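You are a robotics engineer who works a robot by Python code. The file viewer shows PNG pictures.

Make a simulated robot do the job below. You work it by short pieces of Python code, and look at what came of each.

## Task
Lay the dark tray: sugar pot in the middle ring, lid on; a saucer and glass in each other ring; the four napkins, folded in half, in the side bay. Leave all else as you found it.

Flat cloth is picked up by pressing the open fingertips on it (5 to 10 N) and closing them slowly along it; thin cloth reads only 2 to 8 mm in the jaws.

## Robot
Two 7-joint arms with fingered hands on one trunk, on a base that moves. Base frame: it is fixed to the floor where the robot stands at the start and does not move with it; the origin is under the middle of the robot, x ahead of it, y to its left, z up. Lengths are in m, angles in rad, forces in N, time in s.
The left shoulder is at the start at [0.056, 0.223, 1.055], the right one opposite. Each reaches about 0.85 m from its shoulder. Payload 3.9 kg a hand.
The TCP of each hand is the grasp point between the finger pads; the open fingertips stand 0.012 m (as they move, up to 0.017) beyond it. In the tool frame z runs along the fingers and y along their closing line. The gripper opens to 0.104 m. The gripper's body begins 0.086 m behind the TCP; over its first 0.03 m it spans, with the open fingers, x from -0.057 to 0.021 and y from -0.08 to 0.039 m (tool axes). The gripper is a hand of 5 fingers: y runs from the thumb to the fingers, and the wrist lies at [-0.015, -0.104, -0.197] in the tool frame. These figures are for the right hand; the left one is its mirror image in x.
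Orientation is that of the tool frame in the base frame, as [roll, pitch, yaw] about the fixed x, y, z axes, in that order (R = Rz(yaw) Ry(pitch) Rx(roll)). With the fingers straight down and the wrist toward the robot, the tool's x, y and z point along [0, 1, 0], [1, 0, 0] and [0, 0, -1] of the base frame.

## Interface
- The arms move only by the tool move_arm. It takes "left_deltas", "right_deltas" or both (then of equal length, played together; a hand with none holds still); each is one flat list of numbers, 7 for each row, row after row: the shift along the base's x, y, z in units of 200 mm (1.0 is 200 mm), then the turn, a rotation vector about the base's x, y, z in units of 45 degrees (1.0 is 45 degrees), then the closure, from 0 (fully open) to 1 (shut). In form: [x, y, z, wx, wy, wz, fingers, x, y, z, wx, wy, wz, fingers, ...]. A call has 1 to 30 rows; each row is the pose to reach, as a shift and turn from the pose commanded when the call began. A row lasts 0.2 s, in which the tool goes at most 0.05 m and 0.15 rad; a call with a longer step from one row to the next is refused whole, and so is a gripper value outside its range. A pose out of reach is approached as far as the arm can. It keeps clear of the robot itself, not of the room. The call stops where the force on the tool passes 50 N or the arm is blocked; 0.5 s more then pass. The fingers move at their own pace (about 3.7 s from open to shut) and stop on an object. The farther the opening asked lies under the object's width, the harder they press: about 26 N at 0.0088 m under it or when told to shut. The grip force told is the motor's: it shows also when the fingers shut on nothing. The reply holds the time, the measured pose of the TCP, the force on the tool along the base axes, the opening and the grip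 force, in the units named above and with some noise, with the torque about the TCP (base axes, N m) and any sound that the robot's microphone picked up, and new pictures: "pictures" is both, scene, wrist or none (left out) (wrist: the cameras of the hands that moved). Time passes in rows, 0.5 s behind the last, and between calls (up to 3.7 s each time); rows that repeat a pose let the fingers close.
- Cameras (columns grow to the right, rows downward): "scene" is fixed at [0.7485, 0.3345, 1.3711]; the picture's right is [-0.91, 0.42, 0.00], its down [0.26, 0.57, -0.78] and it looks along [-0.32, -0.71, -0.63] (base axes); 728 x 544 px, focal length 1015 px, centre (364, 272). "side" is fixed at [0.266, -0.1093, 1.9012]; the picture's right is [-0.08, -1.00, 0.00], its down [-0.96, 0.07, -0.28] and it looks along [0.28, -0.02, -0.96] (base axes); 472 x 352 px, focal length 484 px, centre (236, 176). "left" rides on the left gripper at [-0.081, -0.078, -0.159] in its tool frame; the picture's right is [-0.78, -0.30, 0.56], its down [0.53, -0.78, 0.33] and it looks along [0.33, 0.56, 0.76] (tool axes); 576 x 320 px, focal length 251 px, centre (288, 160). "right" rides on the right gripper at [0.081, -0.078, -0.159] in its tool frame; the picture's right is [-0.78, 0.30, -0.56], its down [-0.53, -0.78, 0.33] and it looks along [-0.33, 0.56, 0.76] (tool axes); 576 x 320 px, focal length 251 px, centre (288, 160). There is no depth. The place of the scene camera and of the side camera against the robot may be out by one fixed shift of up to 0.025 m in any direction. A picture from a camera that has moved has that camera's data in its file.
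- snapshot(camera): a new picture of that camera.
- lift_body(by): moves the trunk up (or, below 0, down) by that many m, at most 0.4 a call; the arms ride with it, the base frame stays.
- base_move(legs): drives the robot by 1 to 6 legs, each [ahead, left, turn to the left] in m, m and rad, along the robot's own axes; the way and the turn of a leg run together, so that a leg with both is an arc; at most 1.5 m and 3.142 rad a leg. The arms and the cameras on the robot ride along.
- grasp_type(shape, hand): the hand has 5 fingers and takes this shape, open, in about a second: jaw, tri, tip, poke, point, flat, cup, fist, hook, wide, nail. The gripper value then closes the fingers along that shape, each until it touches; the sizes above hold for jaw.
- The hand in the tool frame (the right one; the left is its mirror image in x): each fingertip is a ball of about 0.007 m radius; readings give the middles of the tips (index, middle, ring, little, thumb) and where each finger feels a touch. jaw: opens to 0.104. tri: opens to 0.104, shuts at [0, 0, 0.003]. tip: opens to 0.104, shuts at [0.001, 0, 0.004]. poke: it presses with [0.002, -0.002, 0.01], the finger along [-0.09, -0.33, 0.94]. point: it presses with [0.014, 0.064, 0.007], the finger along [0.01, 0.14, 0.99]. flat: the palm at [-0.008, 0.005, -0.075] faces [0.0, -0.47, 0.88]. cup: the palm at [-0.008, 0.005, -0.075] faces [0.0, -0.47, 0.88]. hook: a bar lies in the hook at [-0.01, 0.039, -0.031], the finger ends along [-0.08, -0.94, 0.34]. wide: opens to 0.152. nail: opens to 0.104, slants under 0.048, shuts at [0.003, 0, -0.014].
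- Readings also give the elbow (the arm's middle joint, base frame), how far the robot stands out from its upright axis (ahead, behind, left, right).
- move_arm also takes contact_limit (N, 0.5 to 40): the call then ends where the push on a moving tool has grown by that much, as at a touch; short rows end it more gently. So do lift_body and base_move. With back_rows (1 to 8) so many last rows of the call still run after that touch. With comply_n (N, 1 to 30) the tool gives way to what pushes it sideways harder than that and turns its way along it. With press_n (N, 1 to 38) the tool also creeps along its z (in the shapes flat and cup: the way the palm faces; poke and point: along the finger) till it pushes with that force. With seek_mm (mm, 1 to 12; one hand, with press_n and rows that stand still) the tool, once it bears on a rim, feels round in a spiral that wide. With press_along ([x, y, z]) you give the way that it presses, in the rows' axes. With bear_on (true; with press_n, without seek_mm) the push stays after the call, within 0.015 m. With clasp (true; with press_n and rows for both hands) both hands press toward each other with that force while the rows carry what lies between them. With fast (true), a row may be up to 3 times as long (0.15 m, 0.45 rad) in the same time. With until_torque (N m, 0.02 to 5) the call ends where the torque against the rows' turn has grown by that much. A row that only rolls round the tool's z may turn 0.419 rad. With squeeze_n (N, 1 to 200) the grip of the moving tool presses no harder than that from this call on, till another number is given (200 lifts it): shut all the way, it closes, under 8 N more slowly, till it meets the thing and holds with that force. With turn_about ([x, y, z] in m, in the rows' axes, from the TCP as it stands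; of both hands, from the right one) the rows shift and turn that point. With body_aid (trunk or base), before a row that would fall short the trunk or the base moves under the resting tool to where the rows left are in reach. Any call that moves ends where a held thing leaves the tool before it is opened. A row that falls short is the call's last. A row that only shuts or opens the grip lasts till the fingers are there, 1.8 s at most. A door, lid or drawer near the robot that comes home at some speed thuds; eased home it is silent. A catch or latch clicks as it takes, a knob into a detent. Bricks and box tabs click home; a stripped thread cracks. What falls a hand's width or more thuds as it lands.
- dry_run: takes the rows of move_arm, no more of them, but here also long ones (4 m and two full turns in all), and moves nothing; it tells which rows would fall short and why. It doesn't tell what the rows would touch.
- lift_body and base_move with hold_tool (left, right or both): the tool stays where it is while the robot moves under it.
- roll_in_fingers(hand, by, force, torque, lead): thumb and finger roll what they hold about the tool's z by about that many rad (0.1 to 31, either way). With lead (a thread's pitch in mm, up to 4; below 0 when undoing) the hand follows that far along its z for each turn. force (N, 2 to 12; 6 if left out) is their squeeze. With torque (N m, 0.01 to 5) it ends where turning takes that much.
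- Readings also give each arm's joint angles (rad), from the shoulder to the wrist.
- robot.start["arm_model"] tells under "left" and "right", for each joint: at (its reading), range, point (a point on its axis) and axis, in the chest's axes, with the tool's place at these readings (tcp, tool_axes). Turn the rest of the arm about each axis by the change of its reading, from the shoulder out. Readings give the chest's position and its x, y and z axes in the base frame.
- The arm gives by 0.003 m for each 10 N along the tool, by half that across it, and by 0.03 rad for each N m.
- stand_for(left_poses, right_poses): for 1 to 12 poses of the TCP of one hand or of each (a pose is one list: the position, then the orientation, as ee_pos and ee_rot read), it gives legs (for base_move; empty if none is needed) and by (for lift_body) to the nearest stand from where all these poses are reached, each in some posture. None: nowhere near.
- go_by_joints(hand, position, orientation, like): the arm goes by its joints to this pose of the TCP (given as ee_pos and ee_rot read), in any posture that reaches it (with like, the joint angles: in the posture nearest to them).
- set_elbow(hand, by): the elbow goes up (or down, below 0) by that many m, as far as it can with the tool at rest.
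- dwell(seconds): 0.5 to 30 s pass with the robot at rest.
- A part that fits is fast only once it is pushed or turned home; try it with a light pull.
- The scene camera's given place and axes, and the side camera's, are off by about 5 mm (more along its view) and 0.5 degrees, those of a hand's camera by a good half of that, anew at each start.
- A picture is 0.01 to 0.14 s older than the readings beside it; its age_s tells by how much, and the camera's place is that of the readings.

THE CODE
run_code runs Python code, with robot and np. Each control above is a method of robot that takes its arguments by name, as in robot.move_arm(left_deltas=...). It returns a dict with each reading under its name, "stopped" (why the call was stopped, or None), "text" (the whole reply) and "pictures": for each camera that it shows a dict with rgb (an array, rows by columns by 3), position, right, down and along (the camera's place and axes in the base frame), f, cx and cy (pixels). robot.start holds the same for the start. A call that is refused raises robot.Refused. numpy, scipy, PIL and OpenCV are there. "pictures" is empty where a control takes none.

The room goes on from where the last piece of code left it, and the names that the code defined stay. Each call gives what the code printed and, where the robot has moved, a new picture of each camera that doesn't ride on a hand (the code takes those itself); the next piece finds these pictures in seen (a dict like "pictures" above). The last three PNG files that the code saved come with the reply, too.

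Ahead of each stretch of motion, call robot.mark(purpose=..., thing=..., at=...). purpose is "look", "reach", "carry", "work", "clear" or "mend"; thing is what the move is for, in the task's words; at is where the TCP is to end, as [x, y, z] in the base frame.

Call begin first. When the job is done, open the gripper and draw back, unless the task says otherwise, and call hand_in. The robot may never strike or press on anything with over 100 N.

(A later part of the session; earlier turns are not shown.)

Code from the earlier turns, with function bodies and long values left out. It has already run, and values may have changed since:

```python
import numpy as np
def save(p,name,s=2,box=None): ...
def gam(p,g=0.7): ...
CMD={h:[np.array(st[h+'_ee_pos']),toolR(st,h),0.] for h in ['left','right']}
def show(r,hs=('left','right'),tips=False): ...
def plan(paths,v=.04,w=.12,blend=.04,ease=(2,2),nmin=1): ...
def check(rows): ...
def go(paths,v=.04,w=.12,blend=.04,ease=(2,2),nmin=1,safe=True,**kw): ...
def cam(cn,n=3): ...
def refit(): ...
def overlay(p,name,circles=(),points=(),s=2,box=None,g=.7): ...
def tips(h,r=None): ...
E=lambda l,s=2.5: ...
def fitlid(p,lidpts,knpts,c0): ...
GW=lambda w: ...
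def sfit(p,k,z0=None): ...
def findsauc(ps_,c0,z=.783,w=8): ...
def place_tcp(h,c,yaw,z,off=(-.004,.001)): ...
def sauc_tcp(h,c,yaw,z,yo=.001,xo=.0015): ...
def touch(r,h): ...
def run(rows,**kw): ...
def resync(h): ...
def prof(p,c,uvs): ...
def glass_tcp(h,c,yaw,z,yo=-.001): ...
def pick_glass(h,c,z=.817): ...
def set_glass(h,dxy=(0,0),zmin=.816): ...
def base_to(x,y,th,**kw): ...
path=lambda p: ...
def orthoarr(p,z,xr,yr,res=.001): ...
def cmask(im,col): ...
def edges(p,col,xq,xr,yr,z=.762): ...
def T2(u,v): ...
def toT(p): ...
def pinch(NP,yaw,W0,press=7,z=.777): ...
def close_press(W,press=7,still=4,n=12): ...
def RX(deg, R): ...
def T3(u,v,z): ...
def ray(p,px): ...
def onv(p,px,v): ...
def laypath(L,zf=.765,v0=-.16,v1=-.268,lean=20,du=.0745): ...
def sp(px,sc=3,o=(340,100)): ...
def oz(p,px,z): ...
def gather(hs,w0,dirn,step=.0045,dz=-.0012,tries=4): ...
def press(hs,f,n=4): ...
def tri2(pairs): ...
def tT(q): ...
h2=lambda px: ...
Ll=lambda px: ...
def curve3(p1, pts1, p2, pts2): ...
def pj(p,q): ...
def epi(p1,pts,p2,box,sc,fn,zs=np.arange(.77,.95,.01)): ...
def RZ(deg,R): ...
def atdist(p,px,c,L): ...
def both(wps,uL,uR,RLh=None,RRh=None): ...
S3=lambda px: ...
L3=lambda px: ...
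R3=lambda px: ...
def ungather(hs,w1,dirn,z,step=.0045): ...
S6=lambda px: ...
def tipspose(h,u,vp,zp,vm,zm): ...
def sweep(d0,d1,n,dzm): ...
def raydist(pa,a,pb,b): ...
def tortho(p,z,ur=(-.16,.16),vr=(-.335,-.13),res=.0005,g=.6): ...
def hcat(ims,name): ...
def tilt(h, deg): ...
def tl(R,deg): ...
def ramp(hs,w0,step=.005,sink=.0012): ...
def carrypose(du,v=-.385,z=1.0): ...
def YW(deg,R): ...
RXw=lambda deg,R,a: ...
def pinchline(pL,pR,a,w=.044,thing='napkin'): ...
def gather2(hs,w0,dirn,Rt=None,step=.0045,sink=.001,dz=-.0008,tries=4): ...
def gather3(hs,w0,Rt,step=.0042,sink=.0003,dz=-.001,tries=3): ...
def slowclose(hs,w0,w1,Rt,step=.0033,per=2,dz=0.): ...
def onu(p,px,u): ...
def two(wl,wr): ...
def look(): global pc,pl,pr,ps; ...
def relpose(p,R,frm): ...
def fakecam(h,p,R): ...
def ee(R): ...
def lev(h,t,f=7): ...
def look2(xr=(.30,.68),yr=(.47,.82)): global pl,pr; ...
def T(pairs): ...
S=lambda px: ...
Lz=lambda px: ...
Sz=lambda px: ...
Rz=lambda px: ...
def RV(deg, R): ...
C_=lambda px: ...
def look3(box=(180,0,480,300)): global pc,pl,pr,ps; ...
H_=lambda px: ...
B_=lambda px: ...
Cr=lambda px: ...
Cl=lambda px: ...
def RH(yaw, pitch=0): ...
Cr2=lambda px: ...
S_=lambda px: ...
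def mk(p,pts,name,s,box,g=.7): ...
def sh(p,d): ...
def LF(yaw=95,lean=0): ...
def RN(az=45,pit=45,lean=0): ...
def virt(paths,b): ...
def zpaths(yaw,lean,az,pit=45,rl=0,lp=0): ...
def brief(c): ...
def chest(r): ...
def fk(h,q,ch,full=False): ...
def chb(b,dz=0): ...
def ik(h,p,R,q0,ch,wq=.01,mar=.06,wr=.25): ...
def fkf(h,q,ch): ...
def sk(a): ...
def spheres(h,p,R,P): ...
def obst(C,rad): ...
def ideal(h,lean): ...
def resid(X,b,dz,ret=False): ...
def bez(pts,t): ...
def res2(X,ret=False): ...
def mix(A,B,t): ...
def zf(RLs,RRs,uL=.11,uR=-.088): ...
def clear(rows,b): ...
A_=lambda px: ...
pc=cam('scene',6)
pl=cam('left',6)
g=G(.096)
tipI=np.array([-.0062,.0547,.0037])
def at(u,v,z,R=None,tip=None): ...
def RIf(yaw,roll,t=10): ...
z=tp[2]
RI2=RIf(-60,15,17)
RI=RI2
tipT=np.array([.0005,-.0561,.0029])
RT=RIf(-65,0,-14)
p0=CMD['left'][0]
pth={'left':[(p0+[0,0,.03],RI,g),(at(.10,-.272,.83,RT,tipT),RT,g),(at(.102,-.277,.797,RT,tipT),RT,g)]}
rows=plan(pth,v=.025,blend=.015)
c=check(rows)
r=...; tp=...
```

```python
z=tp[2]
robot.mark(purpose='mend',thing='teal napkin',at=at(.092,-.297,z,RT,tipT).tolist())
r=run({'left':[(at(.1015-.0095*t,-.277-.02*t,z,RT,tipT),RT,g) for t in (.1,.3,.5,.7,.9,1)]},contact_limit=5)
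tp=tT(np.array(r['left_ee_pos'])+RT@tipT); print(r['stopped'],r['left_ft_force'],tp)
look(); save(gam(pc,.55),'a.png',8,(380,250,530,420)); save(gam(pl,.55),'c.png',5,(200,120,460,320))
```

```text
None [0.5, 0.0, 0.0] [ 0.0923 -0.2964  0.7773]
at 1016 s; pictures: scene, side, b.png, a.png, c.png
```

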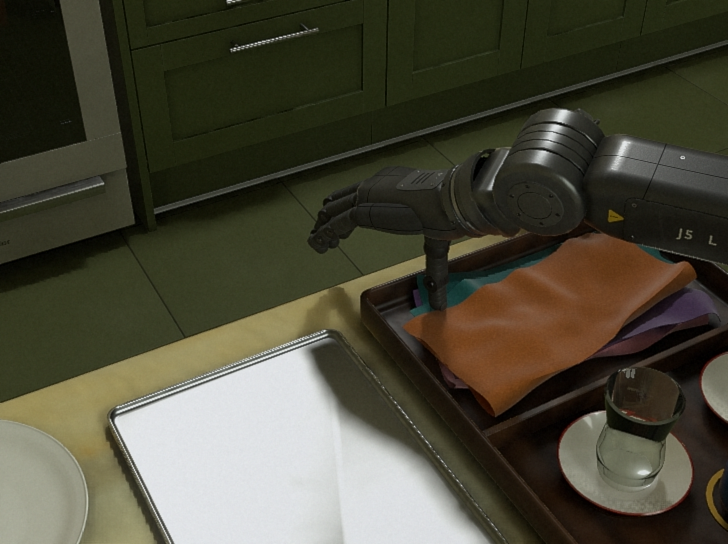

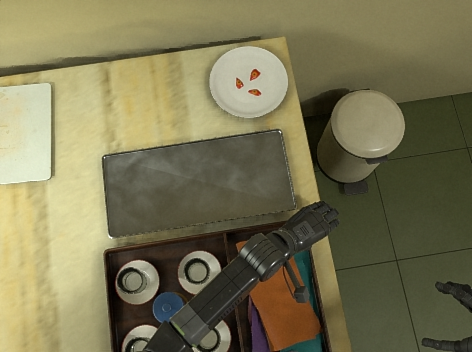

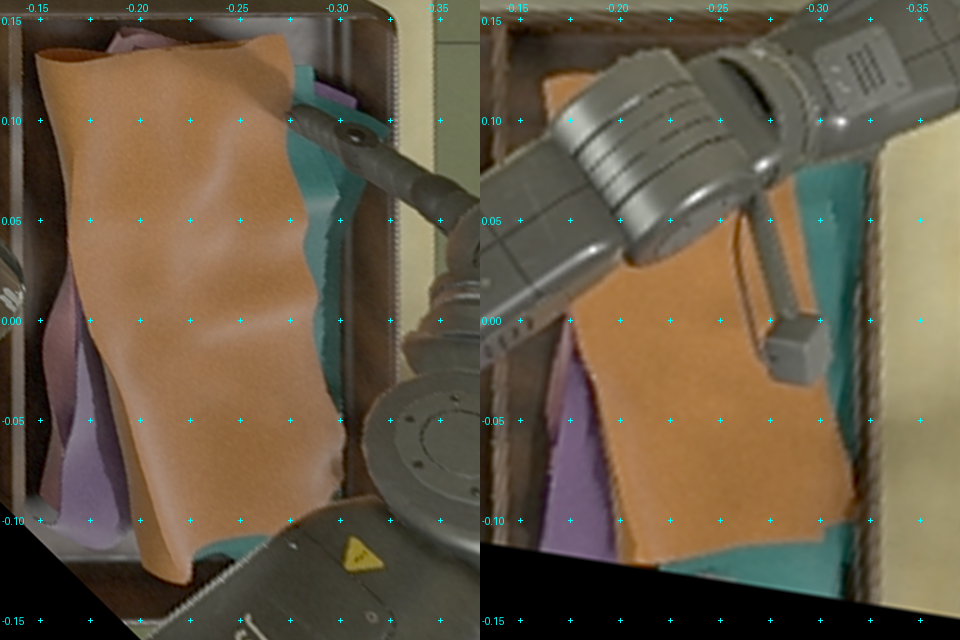

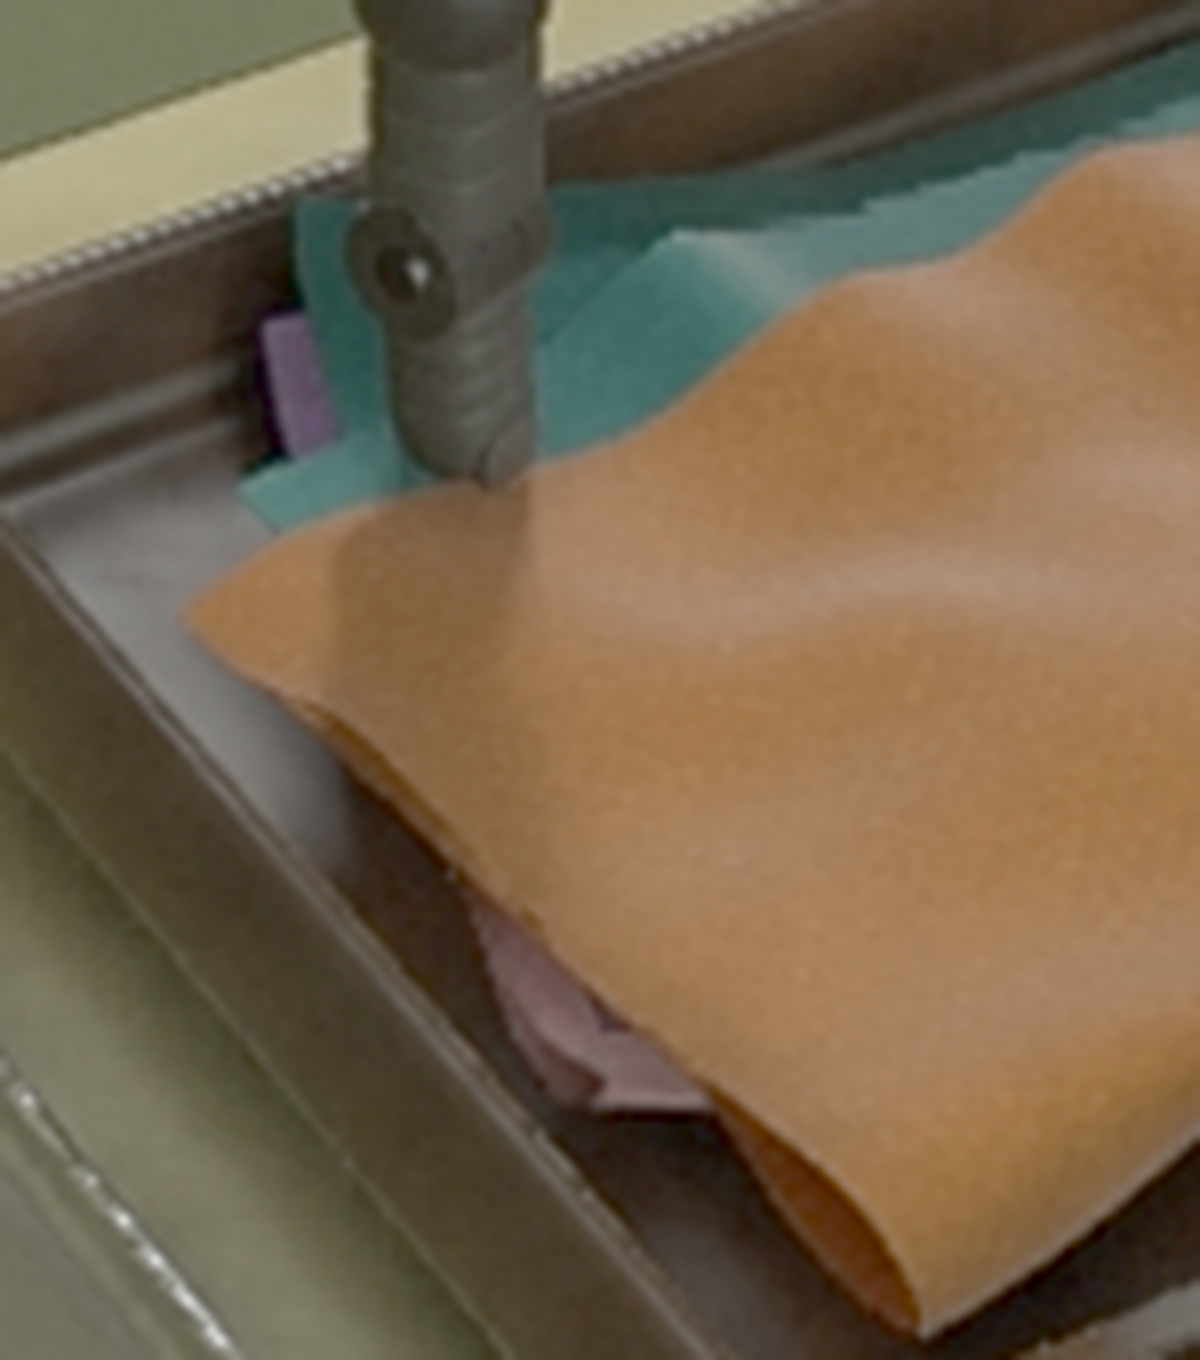

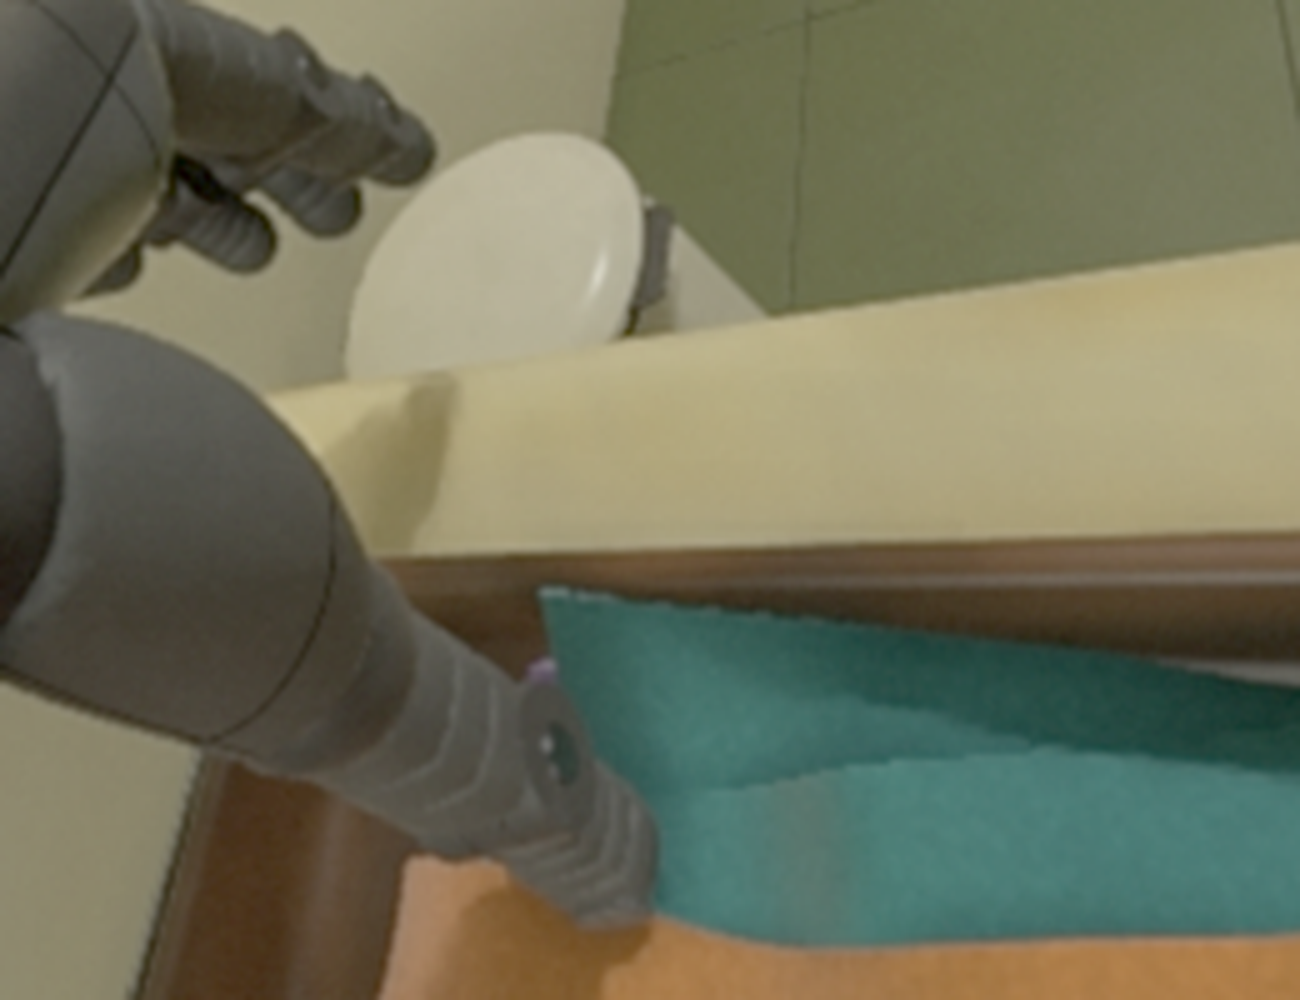

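```python
robot.mark(purpose='mend',thing='teal napkin',at=at(.098,-.308,.779,RT,tipT).tolist())
r=go({'left':[(at(.092,-.297,.797,RT,tipT),RT,g),(at(.081,-.3105,.799,RT,tipT),RT,g)]},v=.015,blend=.006)
r=run({'left':[(at(.081,-.3105,z,RT,tipT),RT,g) for z in np.linspace(.796,.772,13)]},contact_limit=1.0)
tp=tT(np.array(r['left_ee_pos'])+RT@tipT); print(r['stopped'],r['left_ft_force'],tp)
look(); save(gam(pc,.55),'a.png',8,(380,230,530,400)); save(gam(pl,.55),'c.png',5,(200,120,460,320))
```

```text
stopped in row 13 (left hand): the force on the tool changed by as much as was asked; the commanded pose now lies on the row's line, as far along as the tool got [0.3, -0.4, 0.0] [ 0.081  -0.3103  0.7763]
at 1020 s; pictures: scene, side, b.png, a.png, c.png
```

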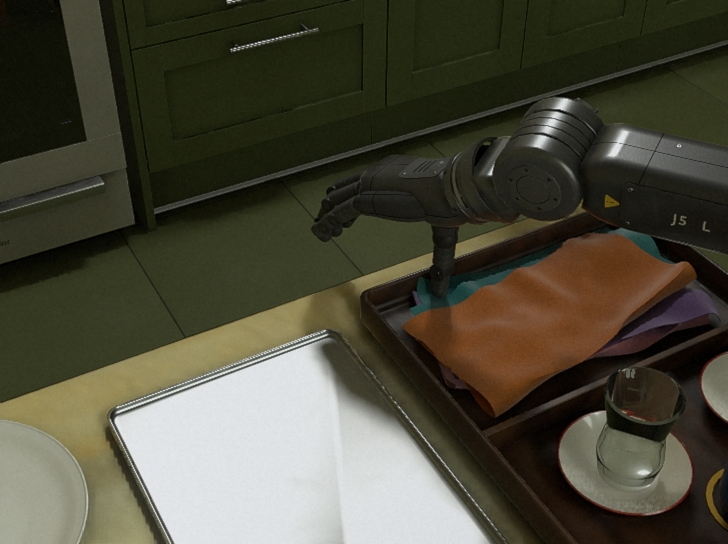

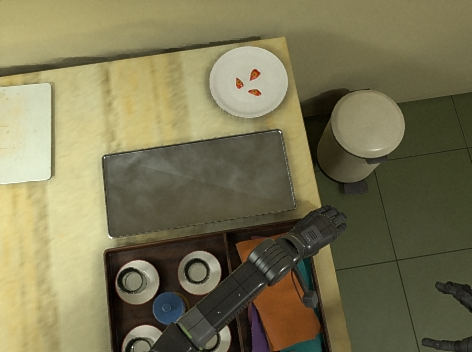

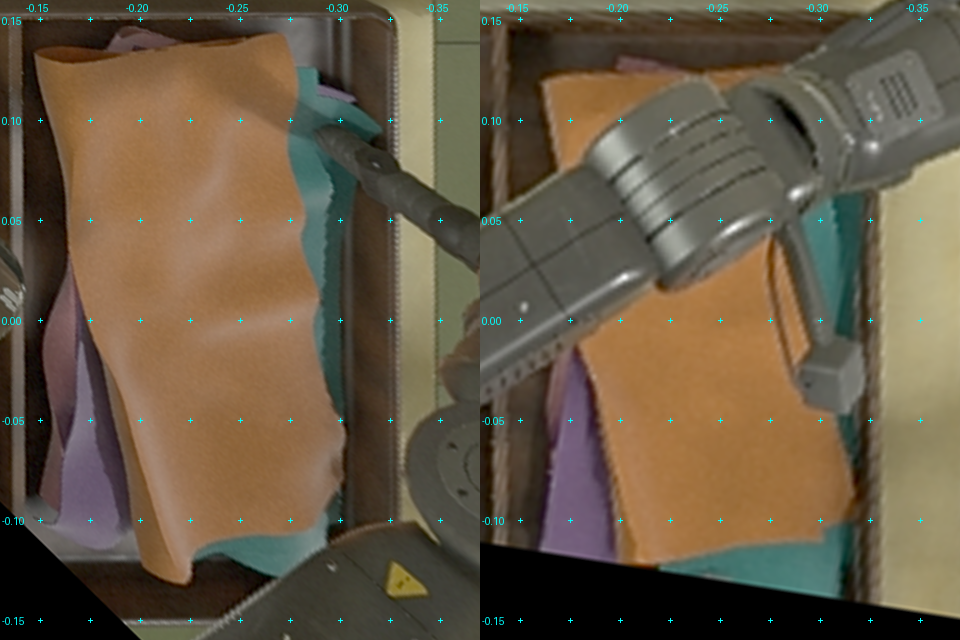

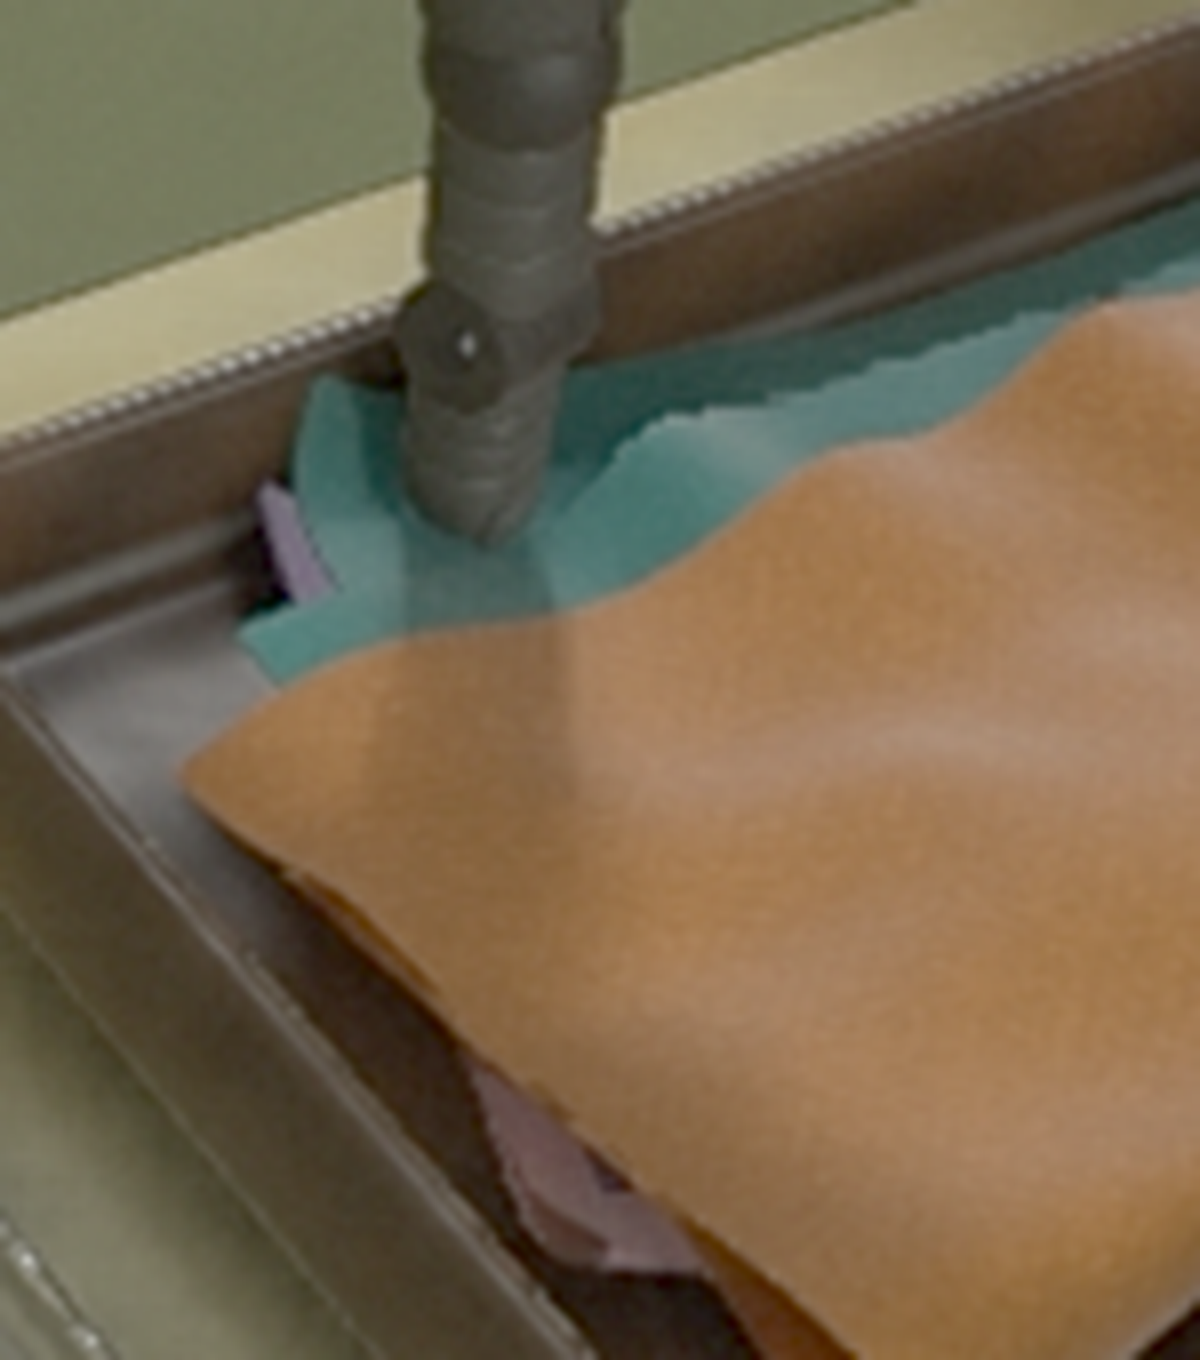

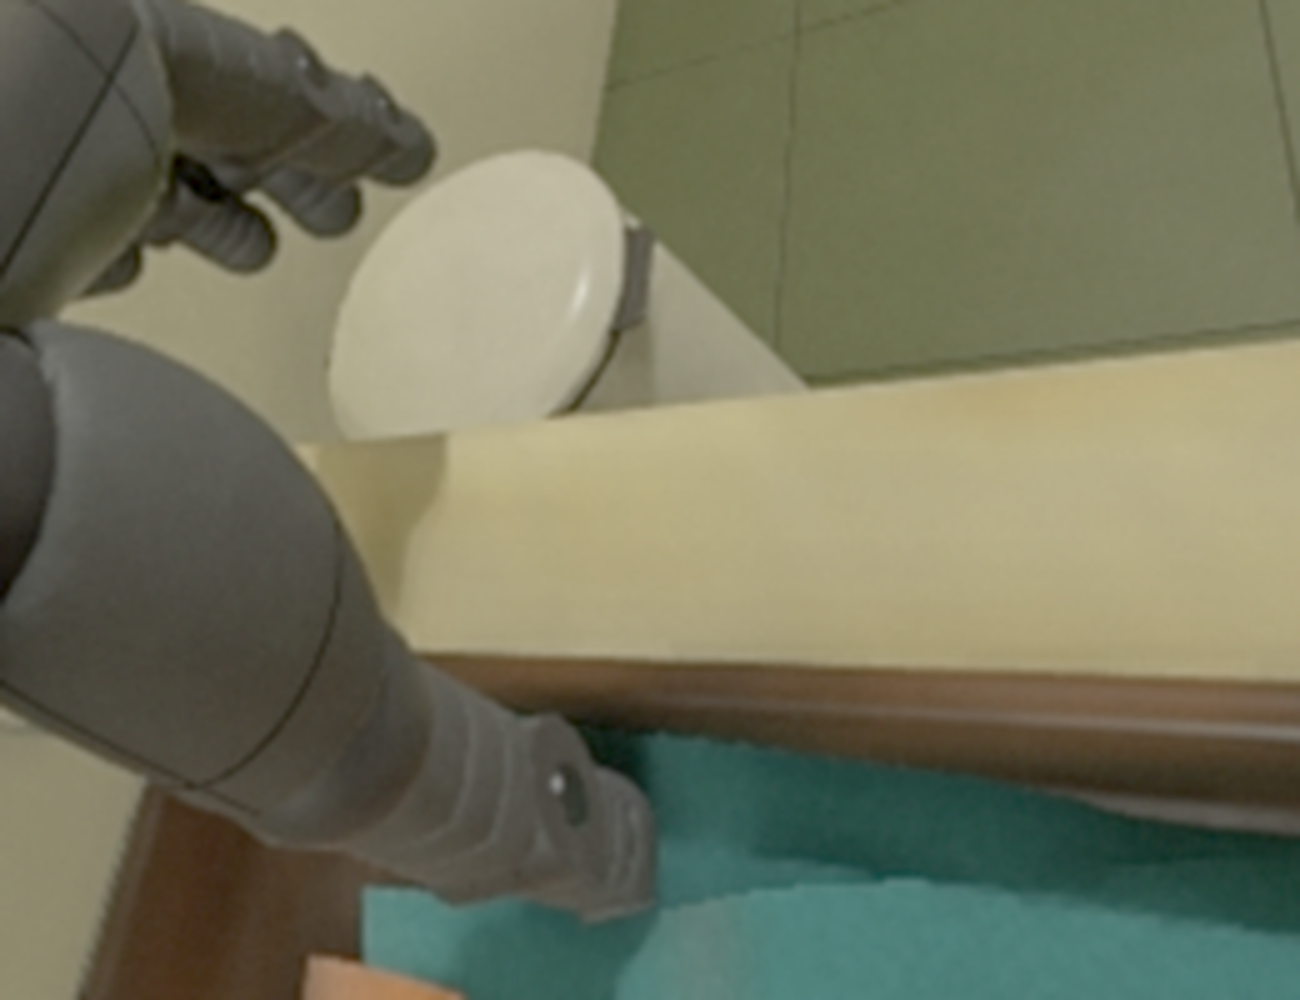

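```python
import inspect
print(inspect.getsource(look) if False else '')
print(CMD)
print(tp)
look()
```

```text
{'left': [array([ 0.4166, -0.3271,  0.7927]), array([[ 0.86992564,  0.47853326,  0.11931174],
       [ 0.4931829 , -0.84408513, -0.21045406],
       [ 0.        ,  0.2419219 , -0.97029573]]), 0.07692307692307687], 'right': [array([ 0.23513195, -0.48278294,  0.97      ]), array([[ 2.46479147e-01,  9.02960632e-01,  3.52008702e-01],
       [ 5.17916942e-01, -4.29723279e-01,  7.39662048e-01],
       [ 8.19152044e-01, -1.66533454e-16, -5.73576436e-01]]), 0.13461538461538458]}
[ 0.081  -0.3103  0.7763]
at 1020 s; pictures: a.png, b.png, c.png
```

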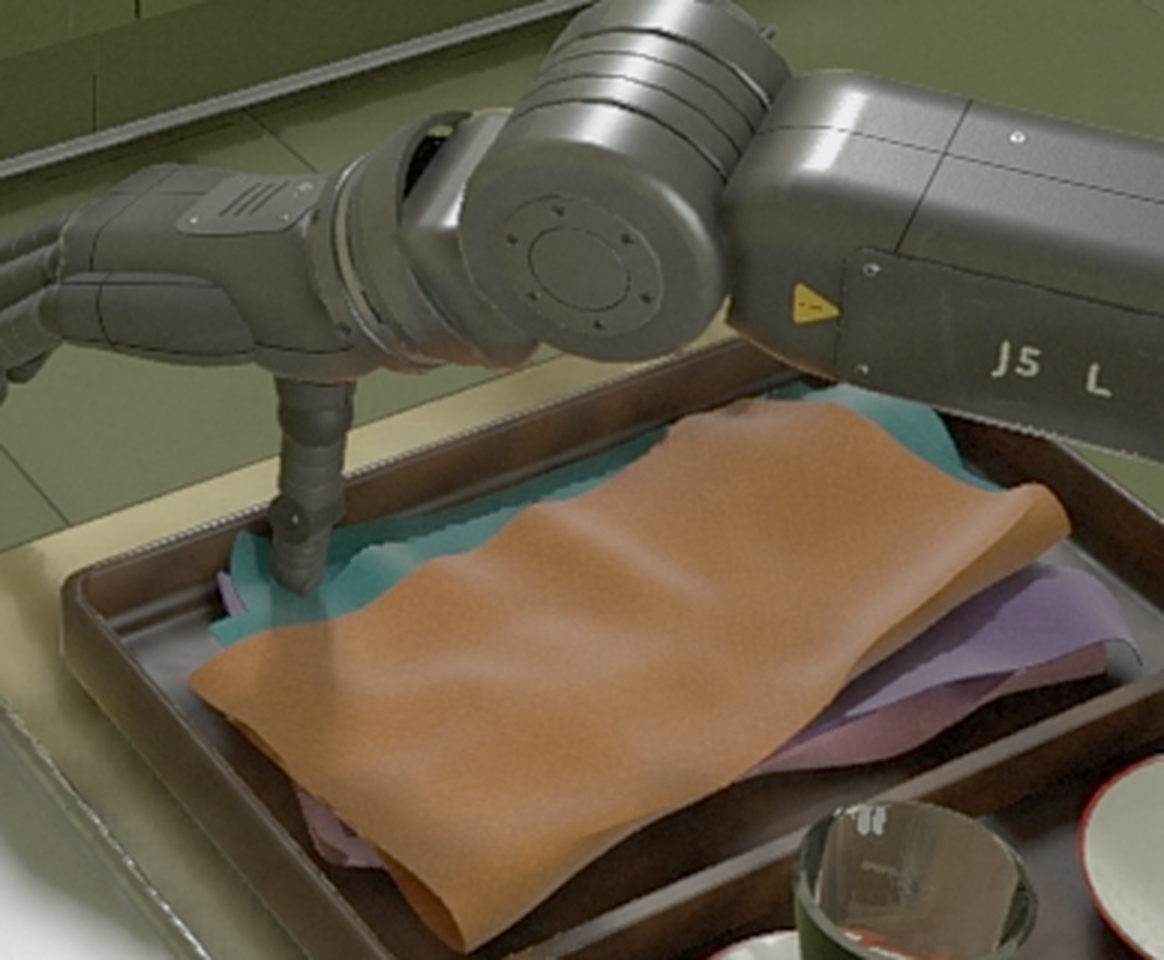

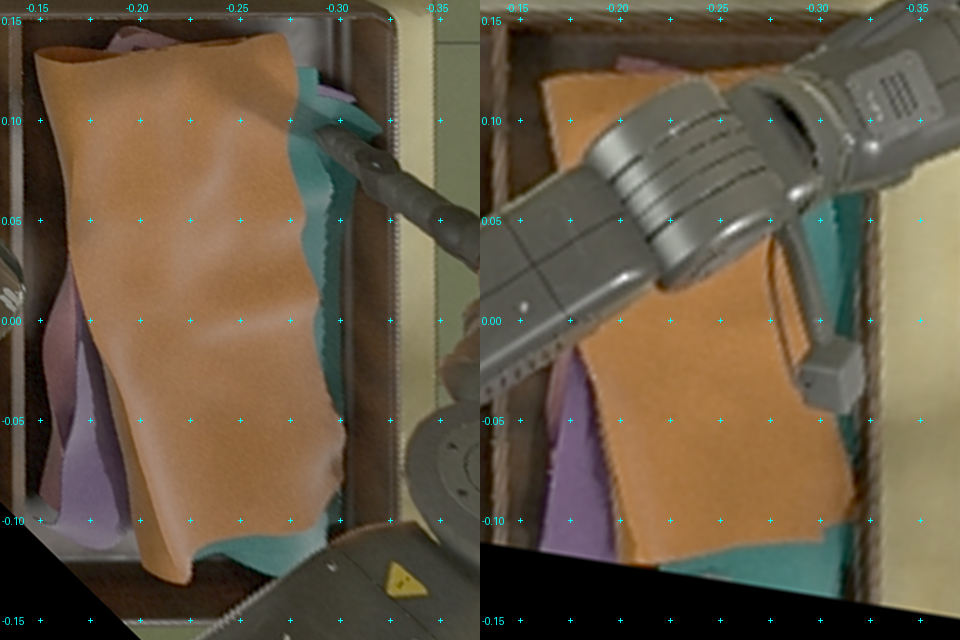

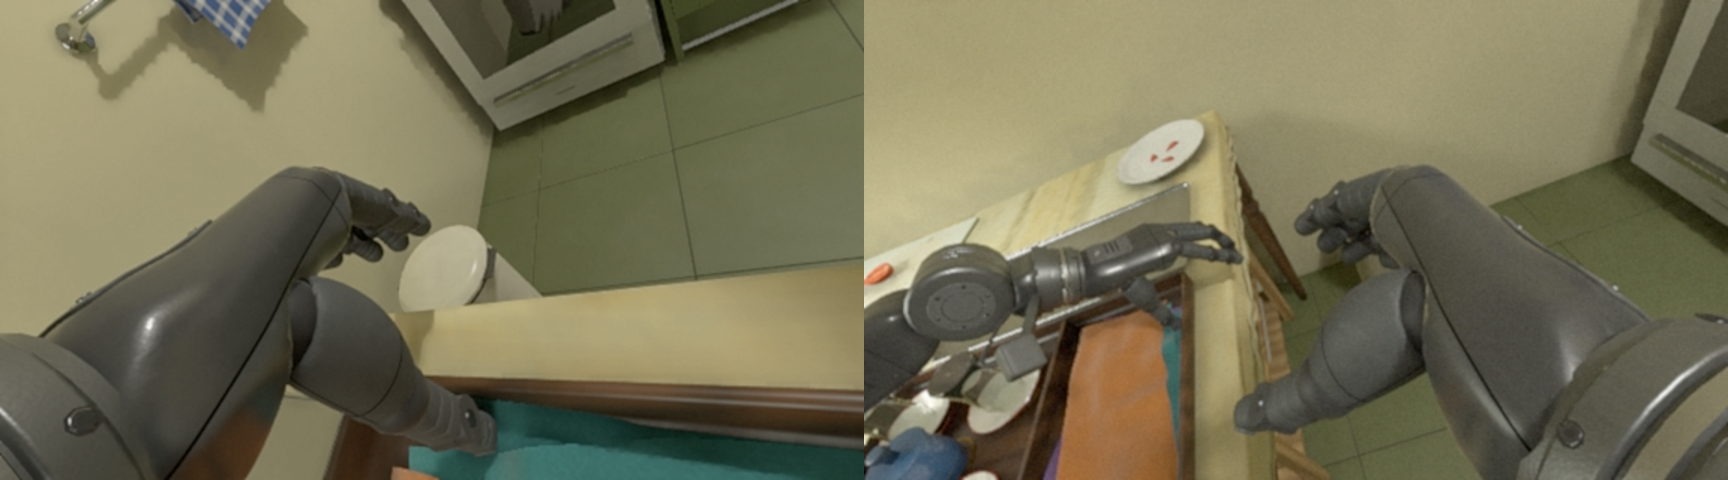

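```python
z=tp[2]-0.0007
p1=at(0.0825,-0.3101,z,RT,tipT); p2=at(0.100,-0.3075,z,RT,tipT)
print(p1,p2,CMD['left'][0])
rows=plan({'left':[(p1,RT,g),(p2,RT,g)]},v=0.004,blend=0.001,ease=(1,1))
c=check(rows); print(c)
```

```text
[ 0.41808848 -0.32678661  0.79198568] [ 0.43532707 -0.32280654  0.79198568] [ 0.4166 -0.3271  0.7927]
(6, ['every row is in reach'])
at 1020 s; pictures: scene, side
```

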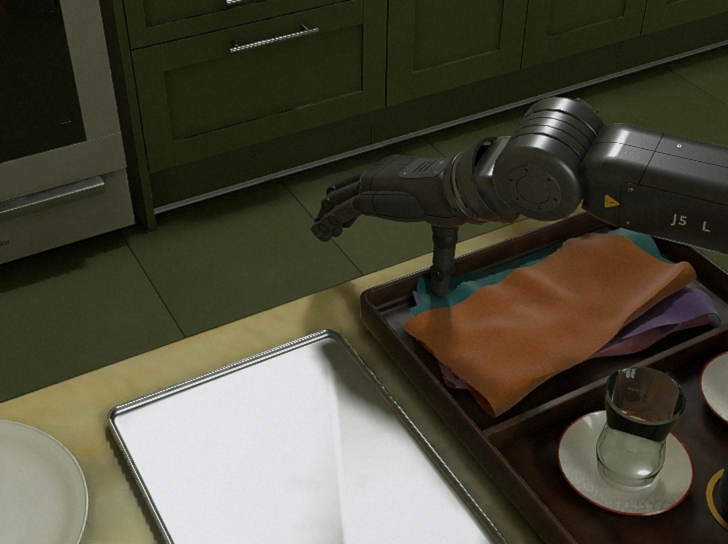

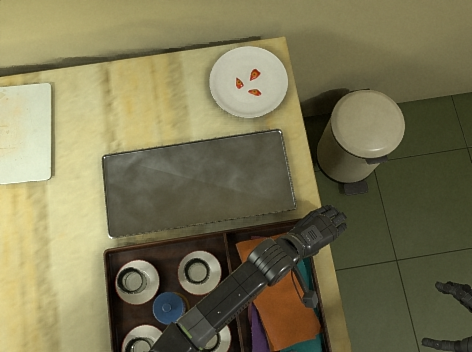

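```python
robot.mark(purpose='work',thing='teal napkin',at=list(map(float,p2)))
r=run(rows,contact_limit=5)
show(r,('left',))
look()
```

```text
t 1022.0 stopped None
  left [0.435, -0.3227, 0.7917] yaw -60.2 z [ 0.121 -0.212 -0.97 ] F [-0.4, -0.3, 0.4] w 0.0923 gf 0.1 elbow [0.156, 0.027, 0.986]
  > left joints allow a turn about the tool's z of: [0.0, 0.0]
  > stops so far: 1, the hardest at 72 N
at 1022 s; pictures: scene, side, a.png, b.png, c.png
```

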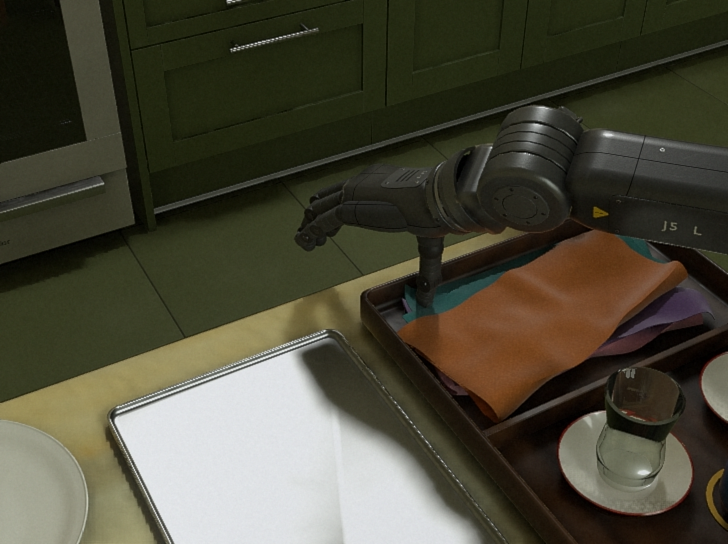

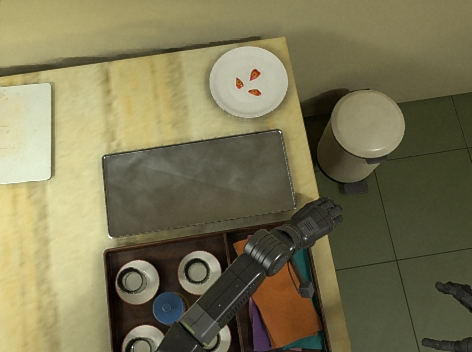

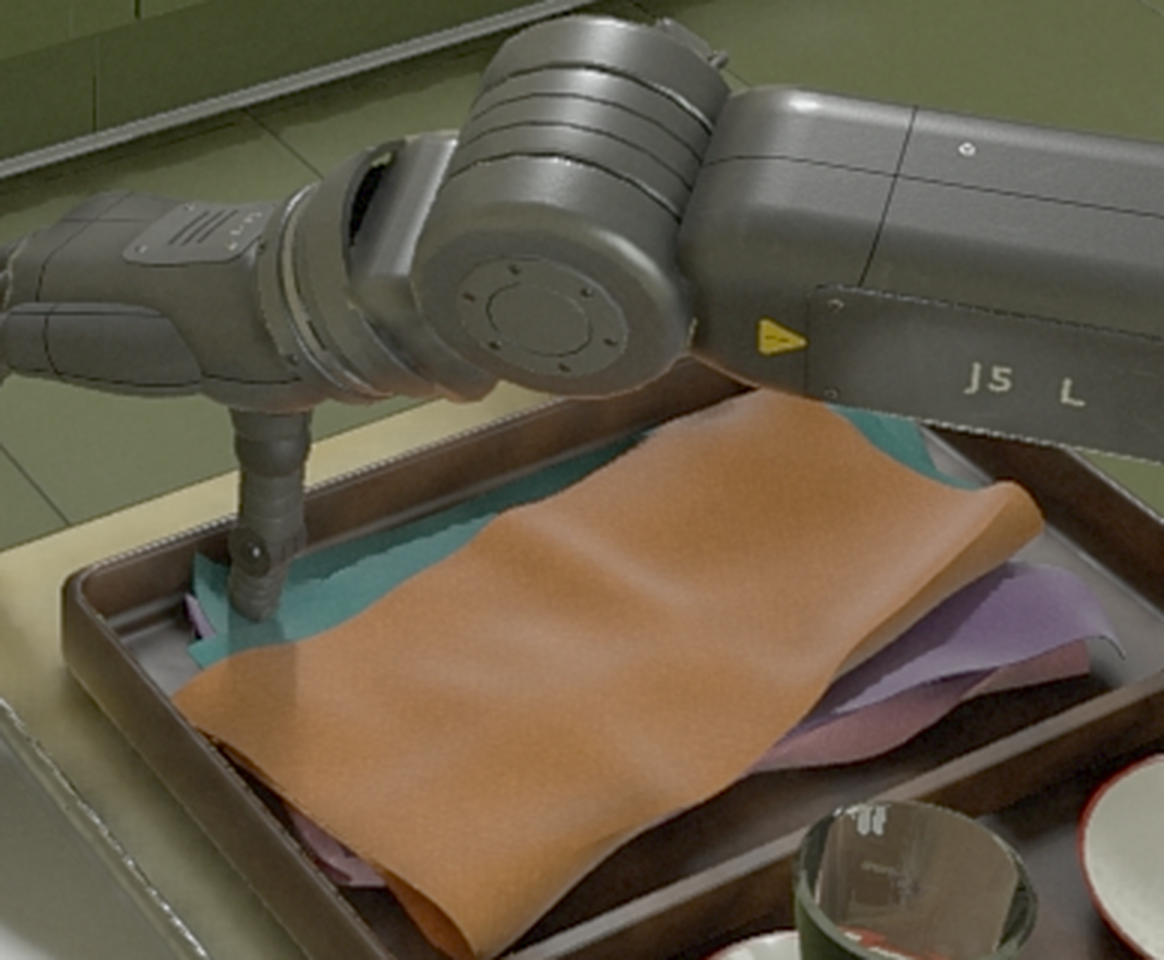

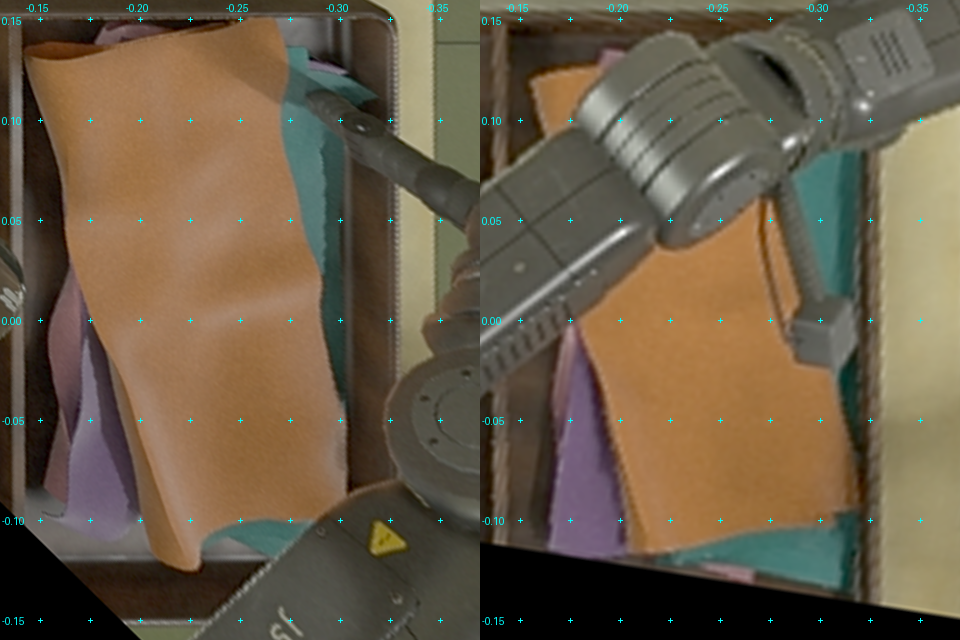

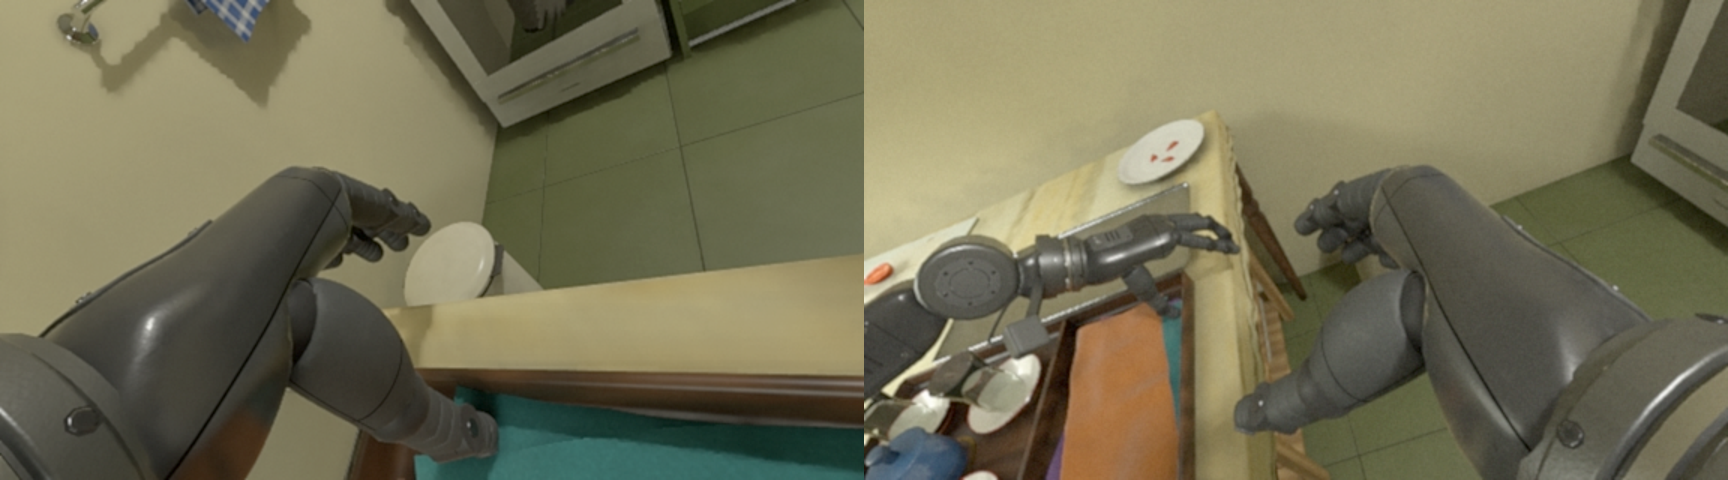

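```python
p1=at(0.100,-0.3065,0.788,RT,tipT); p2=at(0.098,-0.298,0.800,RT,tipT)
rows=plan({'left':[(p1,RT,g),(p2,RT,g)]},v=0.008,blend=0.005,ease=(1,1))
c=check(rows); print(c)
if 'short' not in str(c):
    robot.mark(purpose='reach',thing='teal napkin',at=list(map(float,p2)))
    r=run(rows)
    show(r,('left',))
    look()
```

```text
(5, ['every row is in reach'])
t 1023.6 stopped None
  left [0.4328, -0.3132, 0.8163] yaw -60.2 z [ 0.122 -0.213 -0.97 ] F [0.2, -0.4, -0.5] w 0.0958 gf 0.0 elbow [0.164, 0.048, 0.997]
  > left joints allow a turn about the tool's z of: [0.175, 0.0]
  > stops so far: 1, the hardest at 72 N
at 1024 s; pictures: scene, side, a.png, b.png, c.png
```

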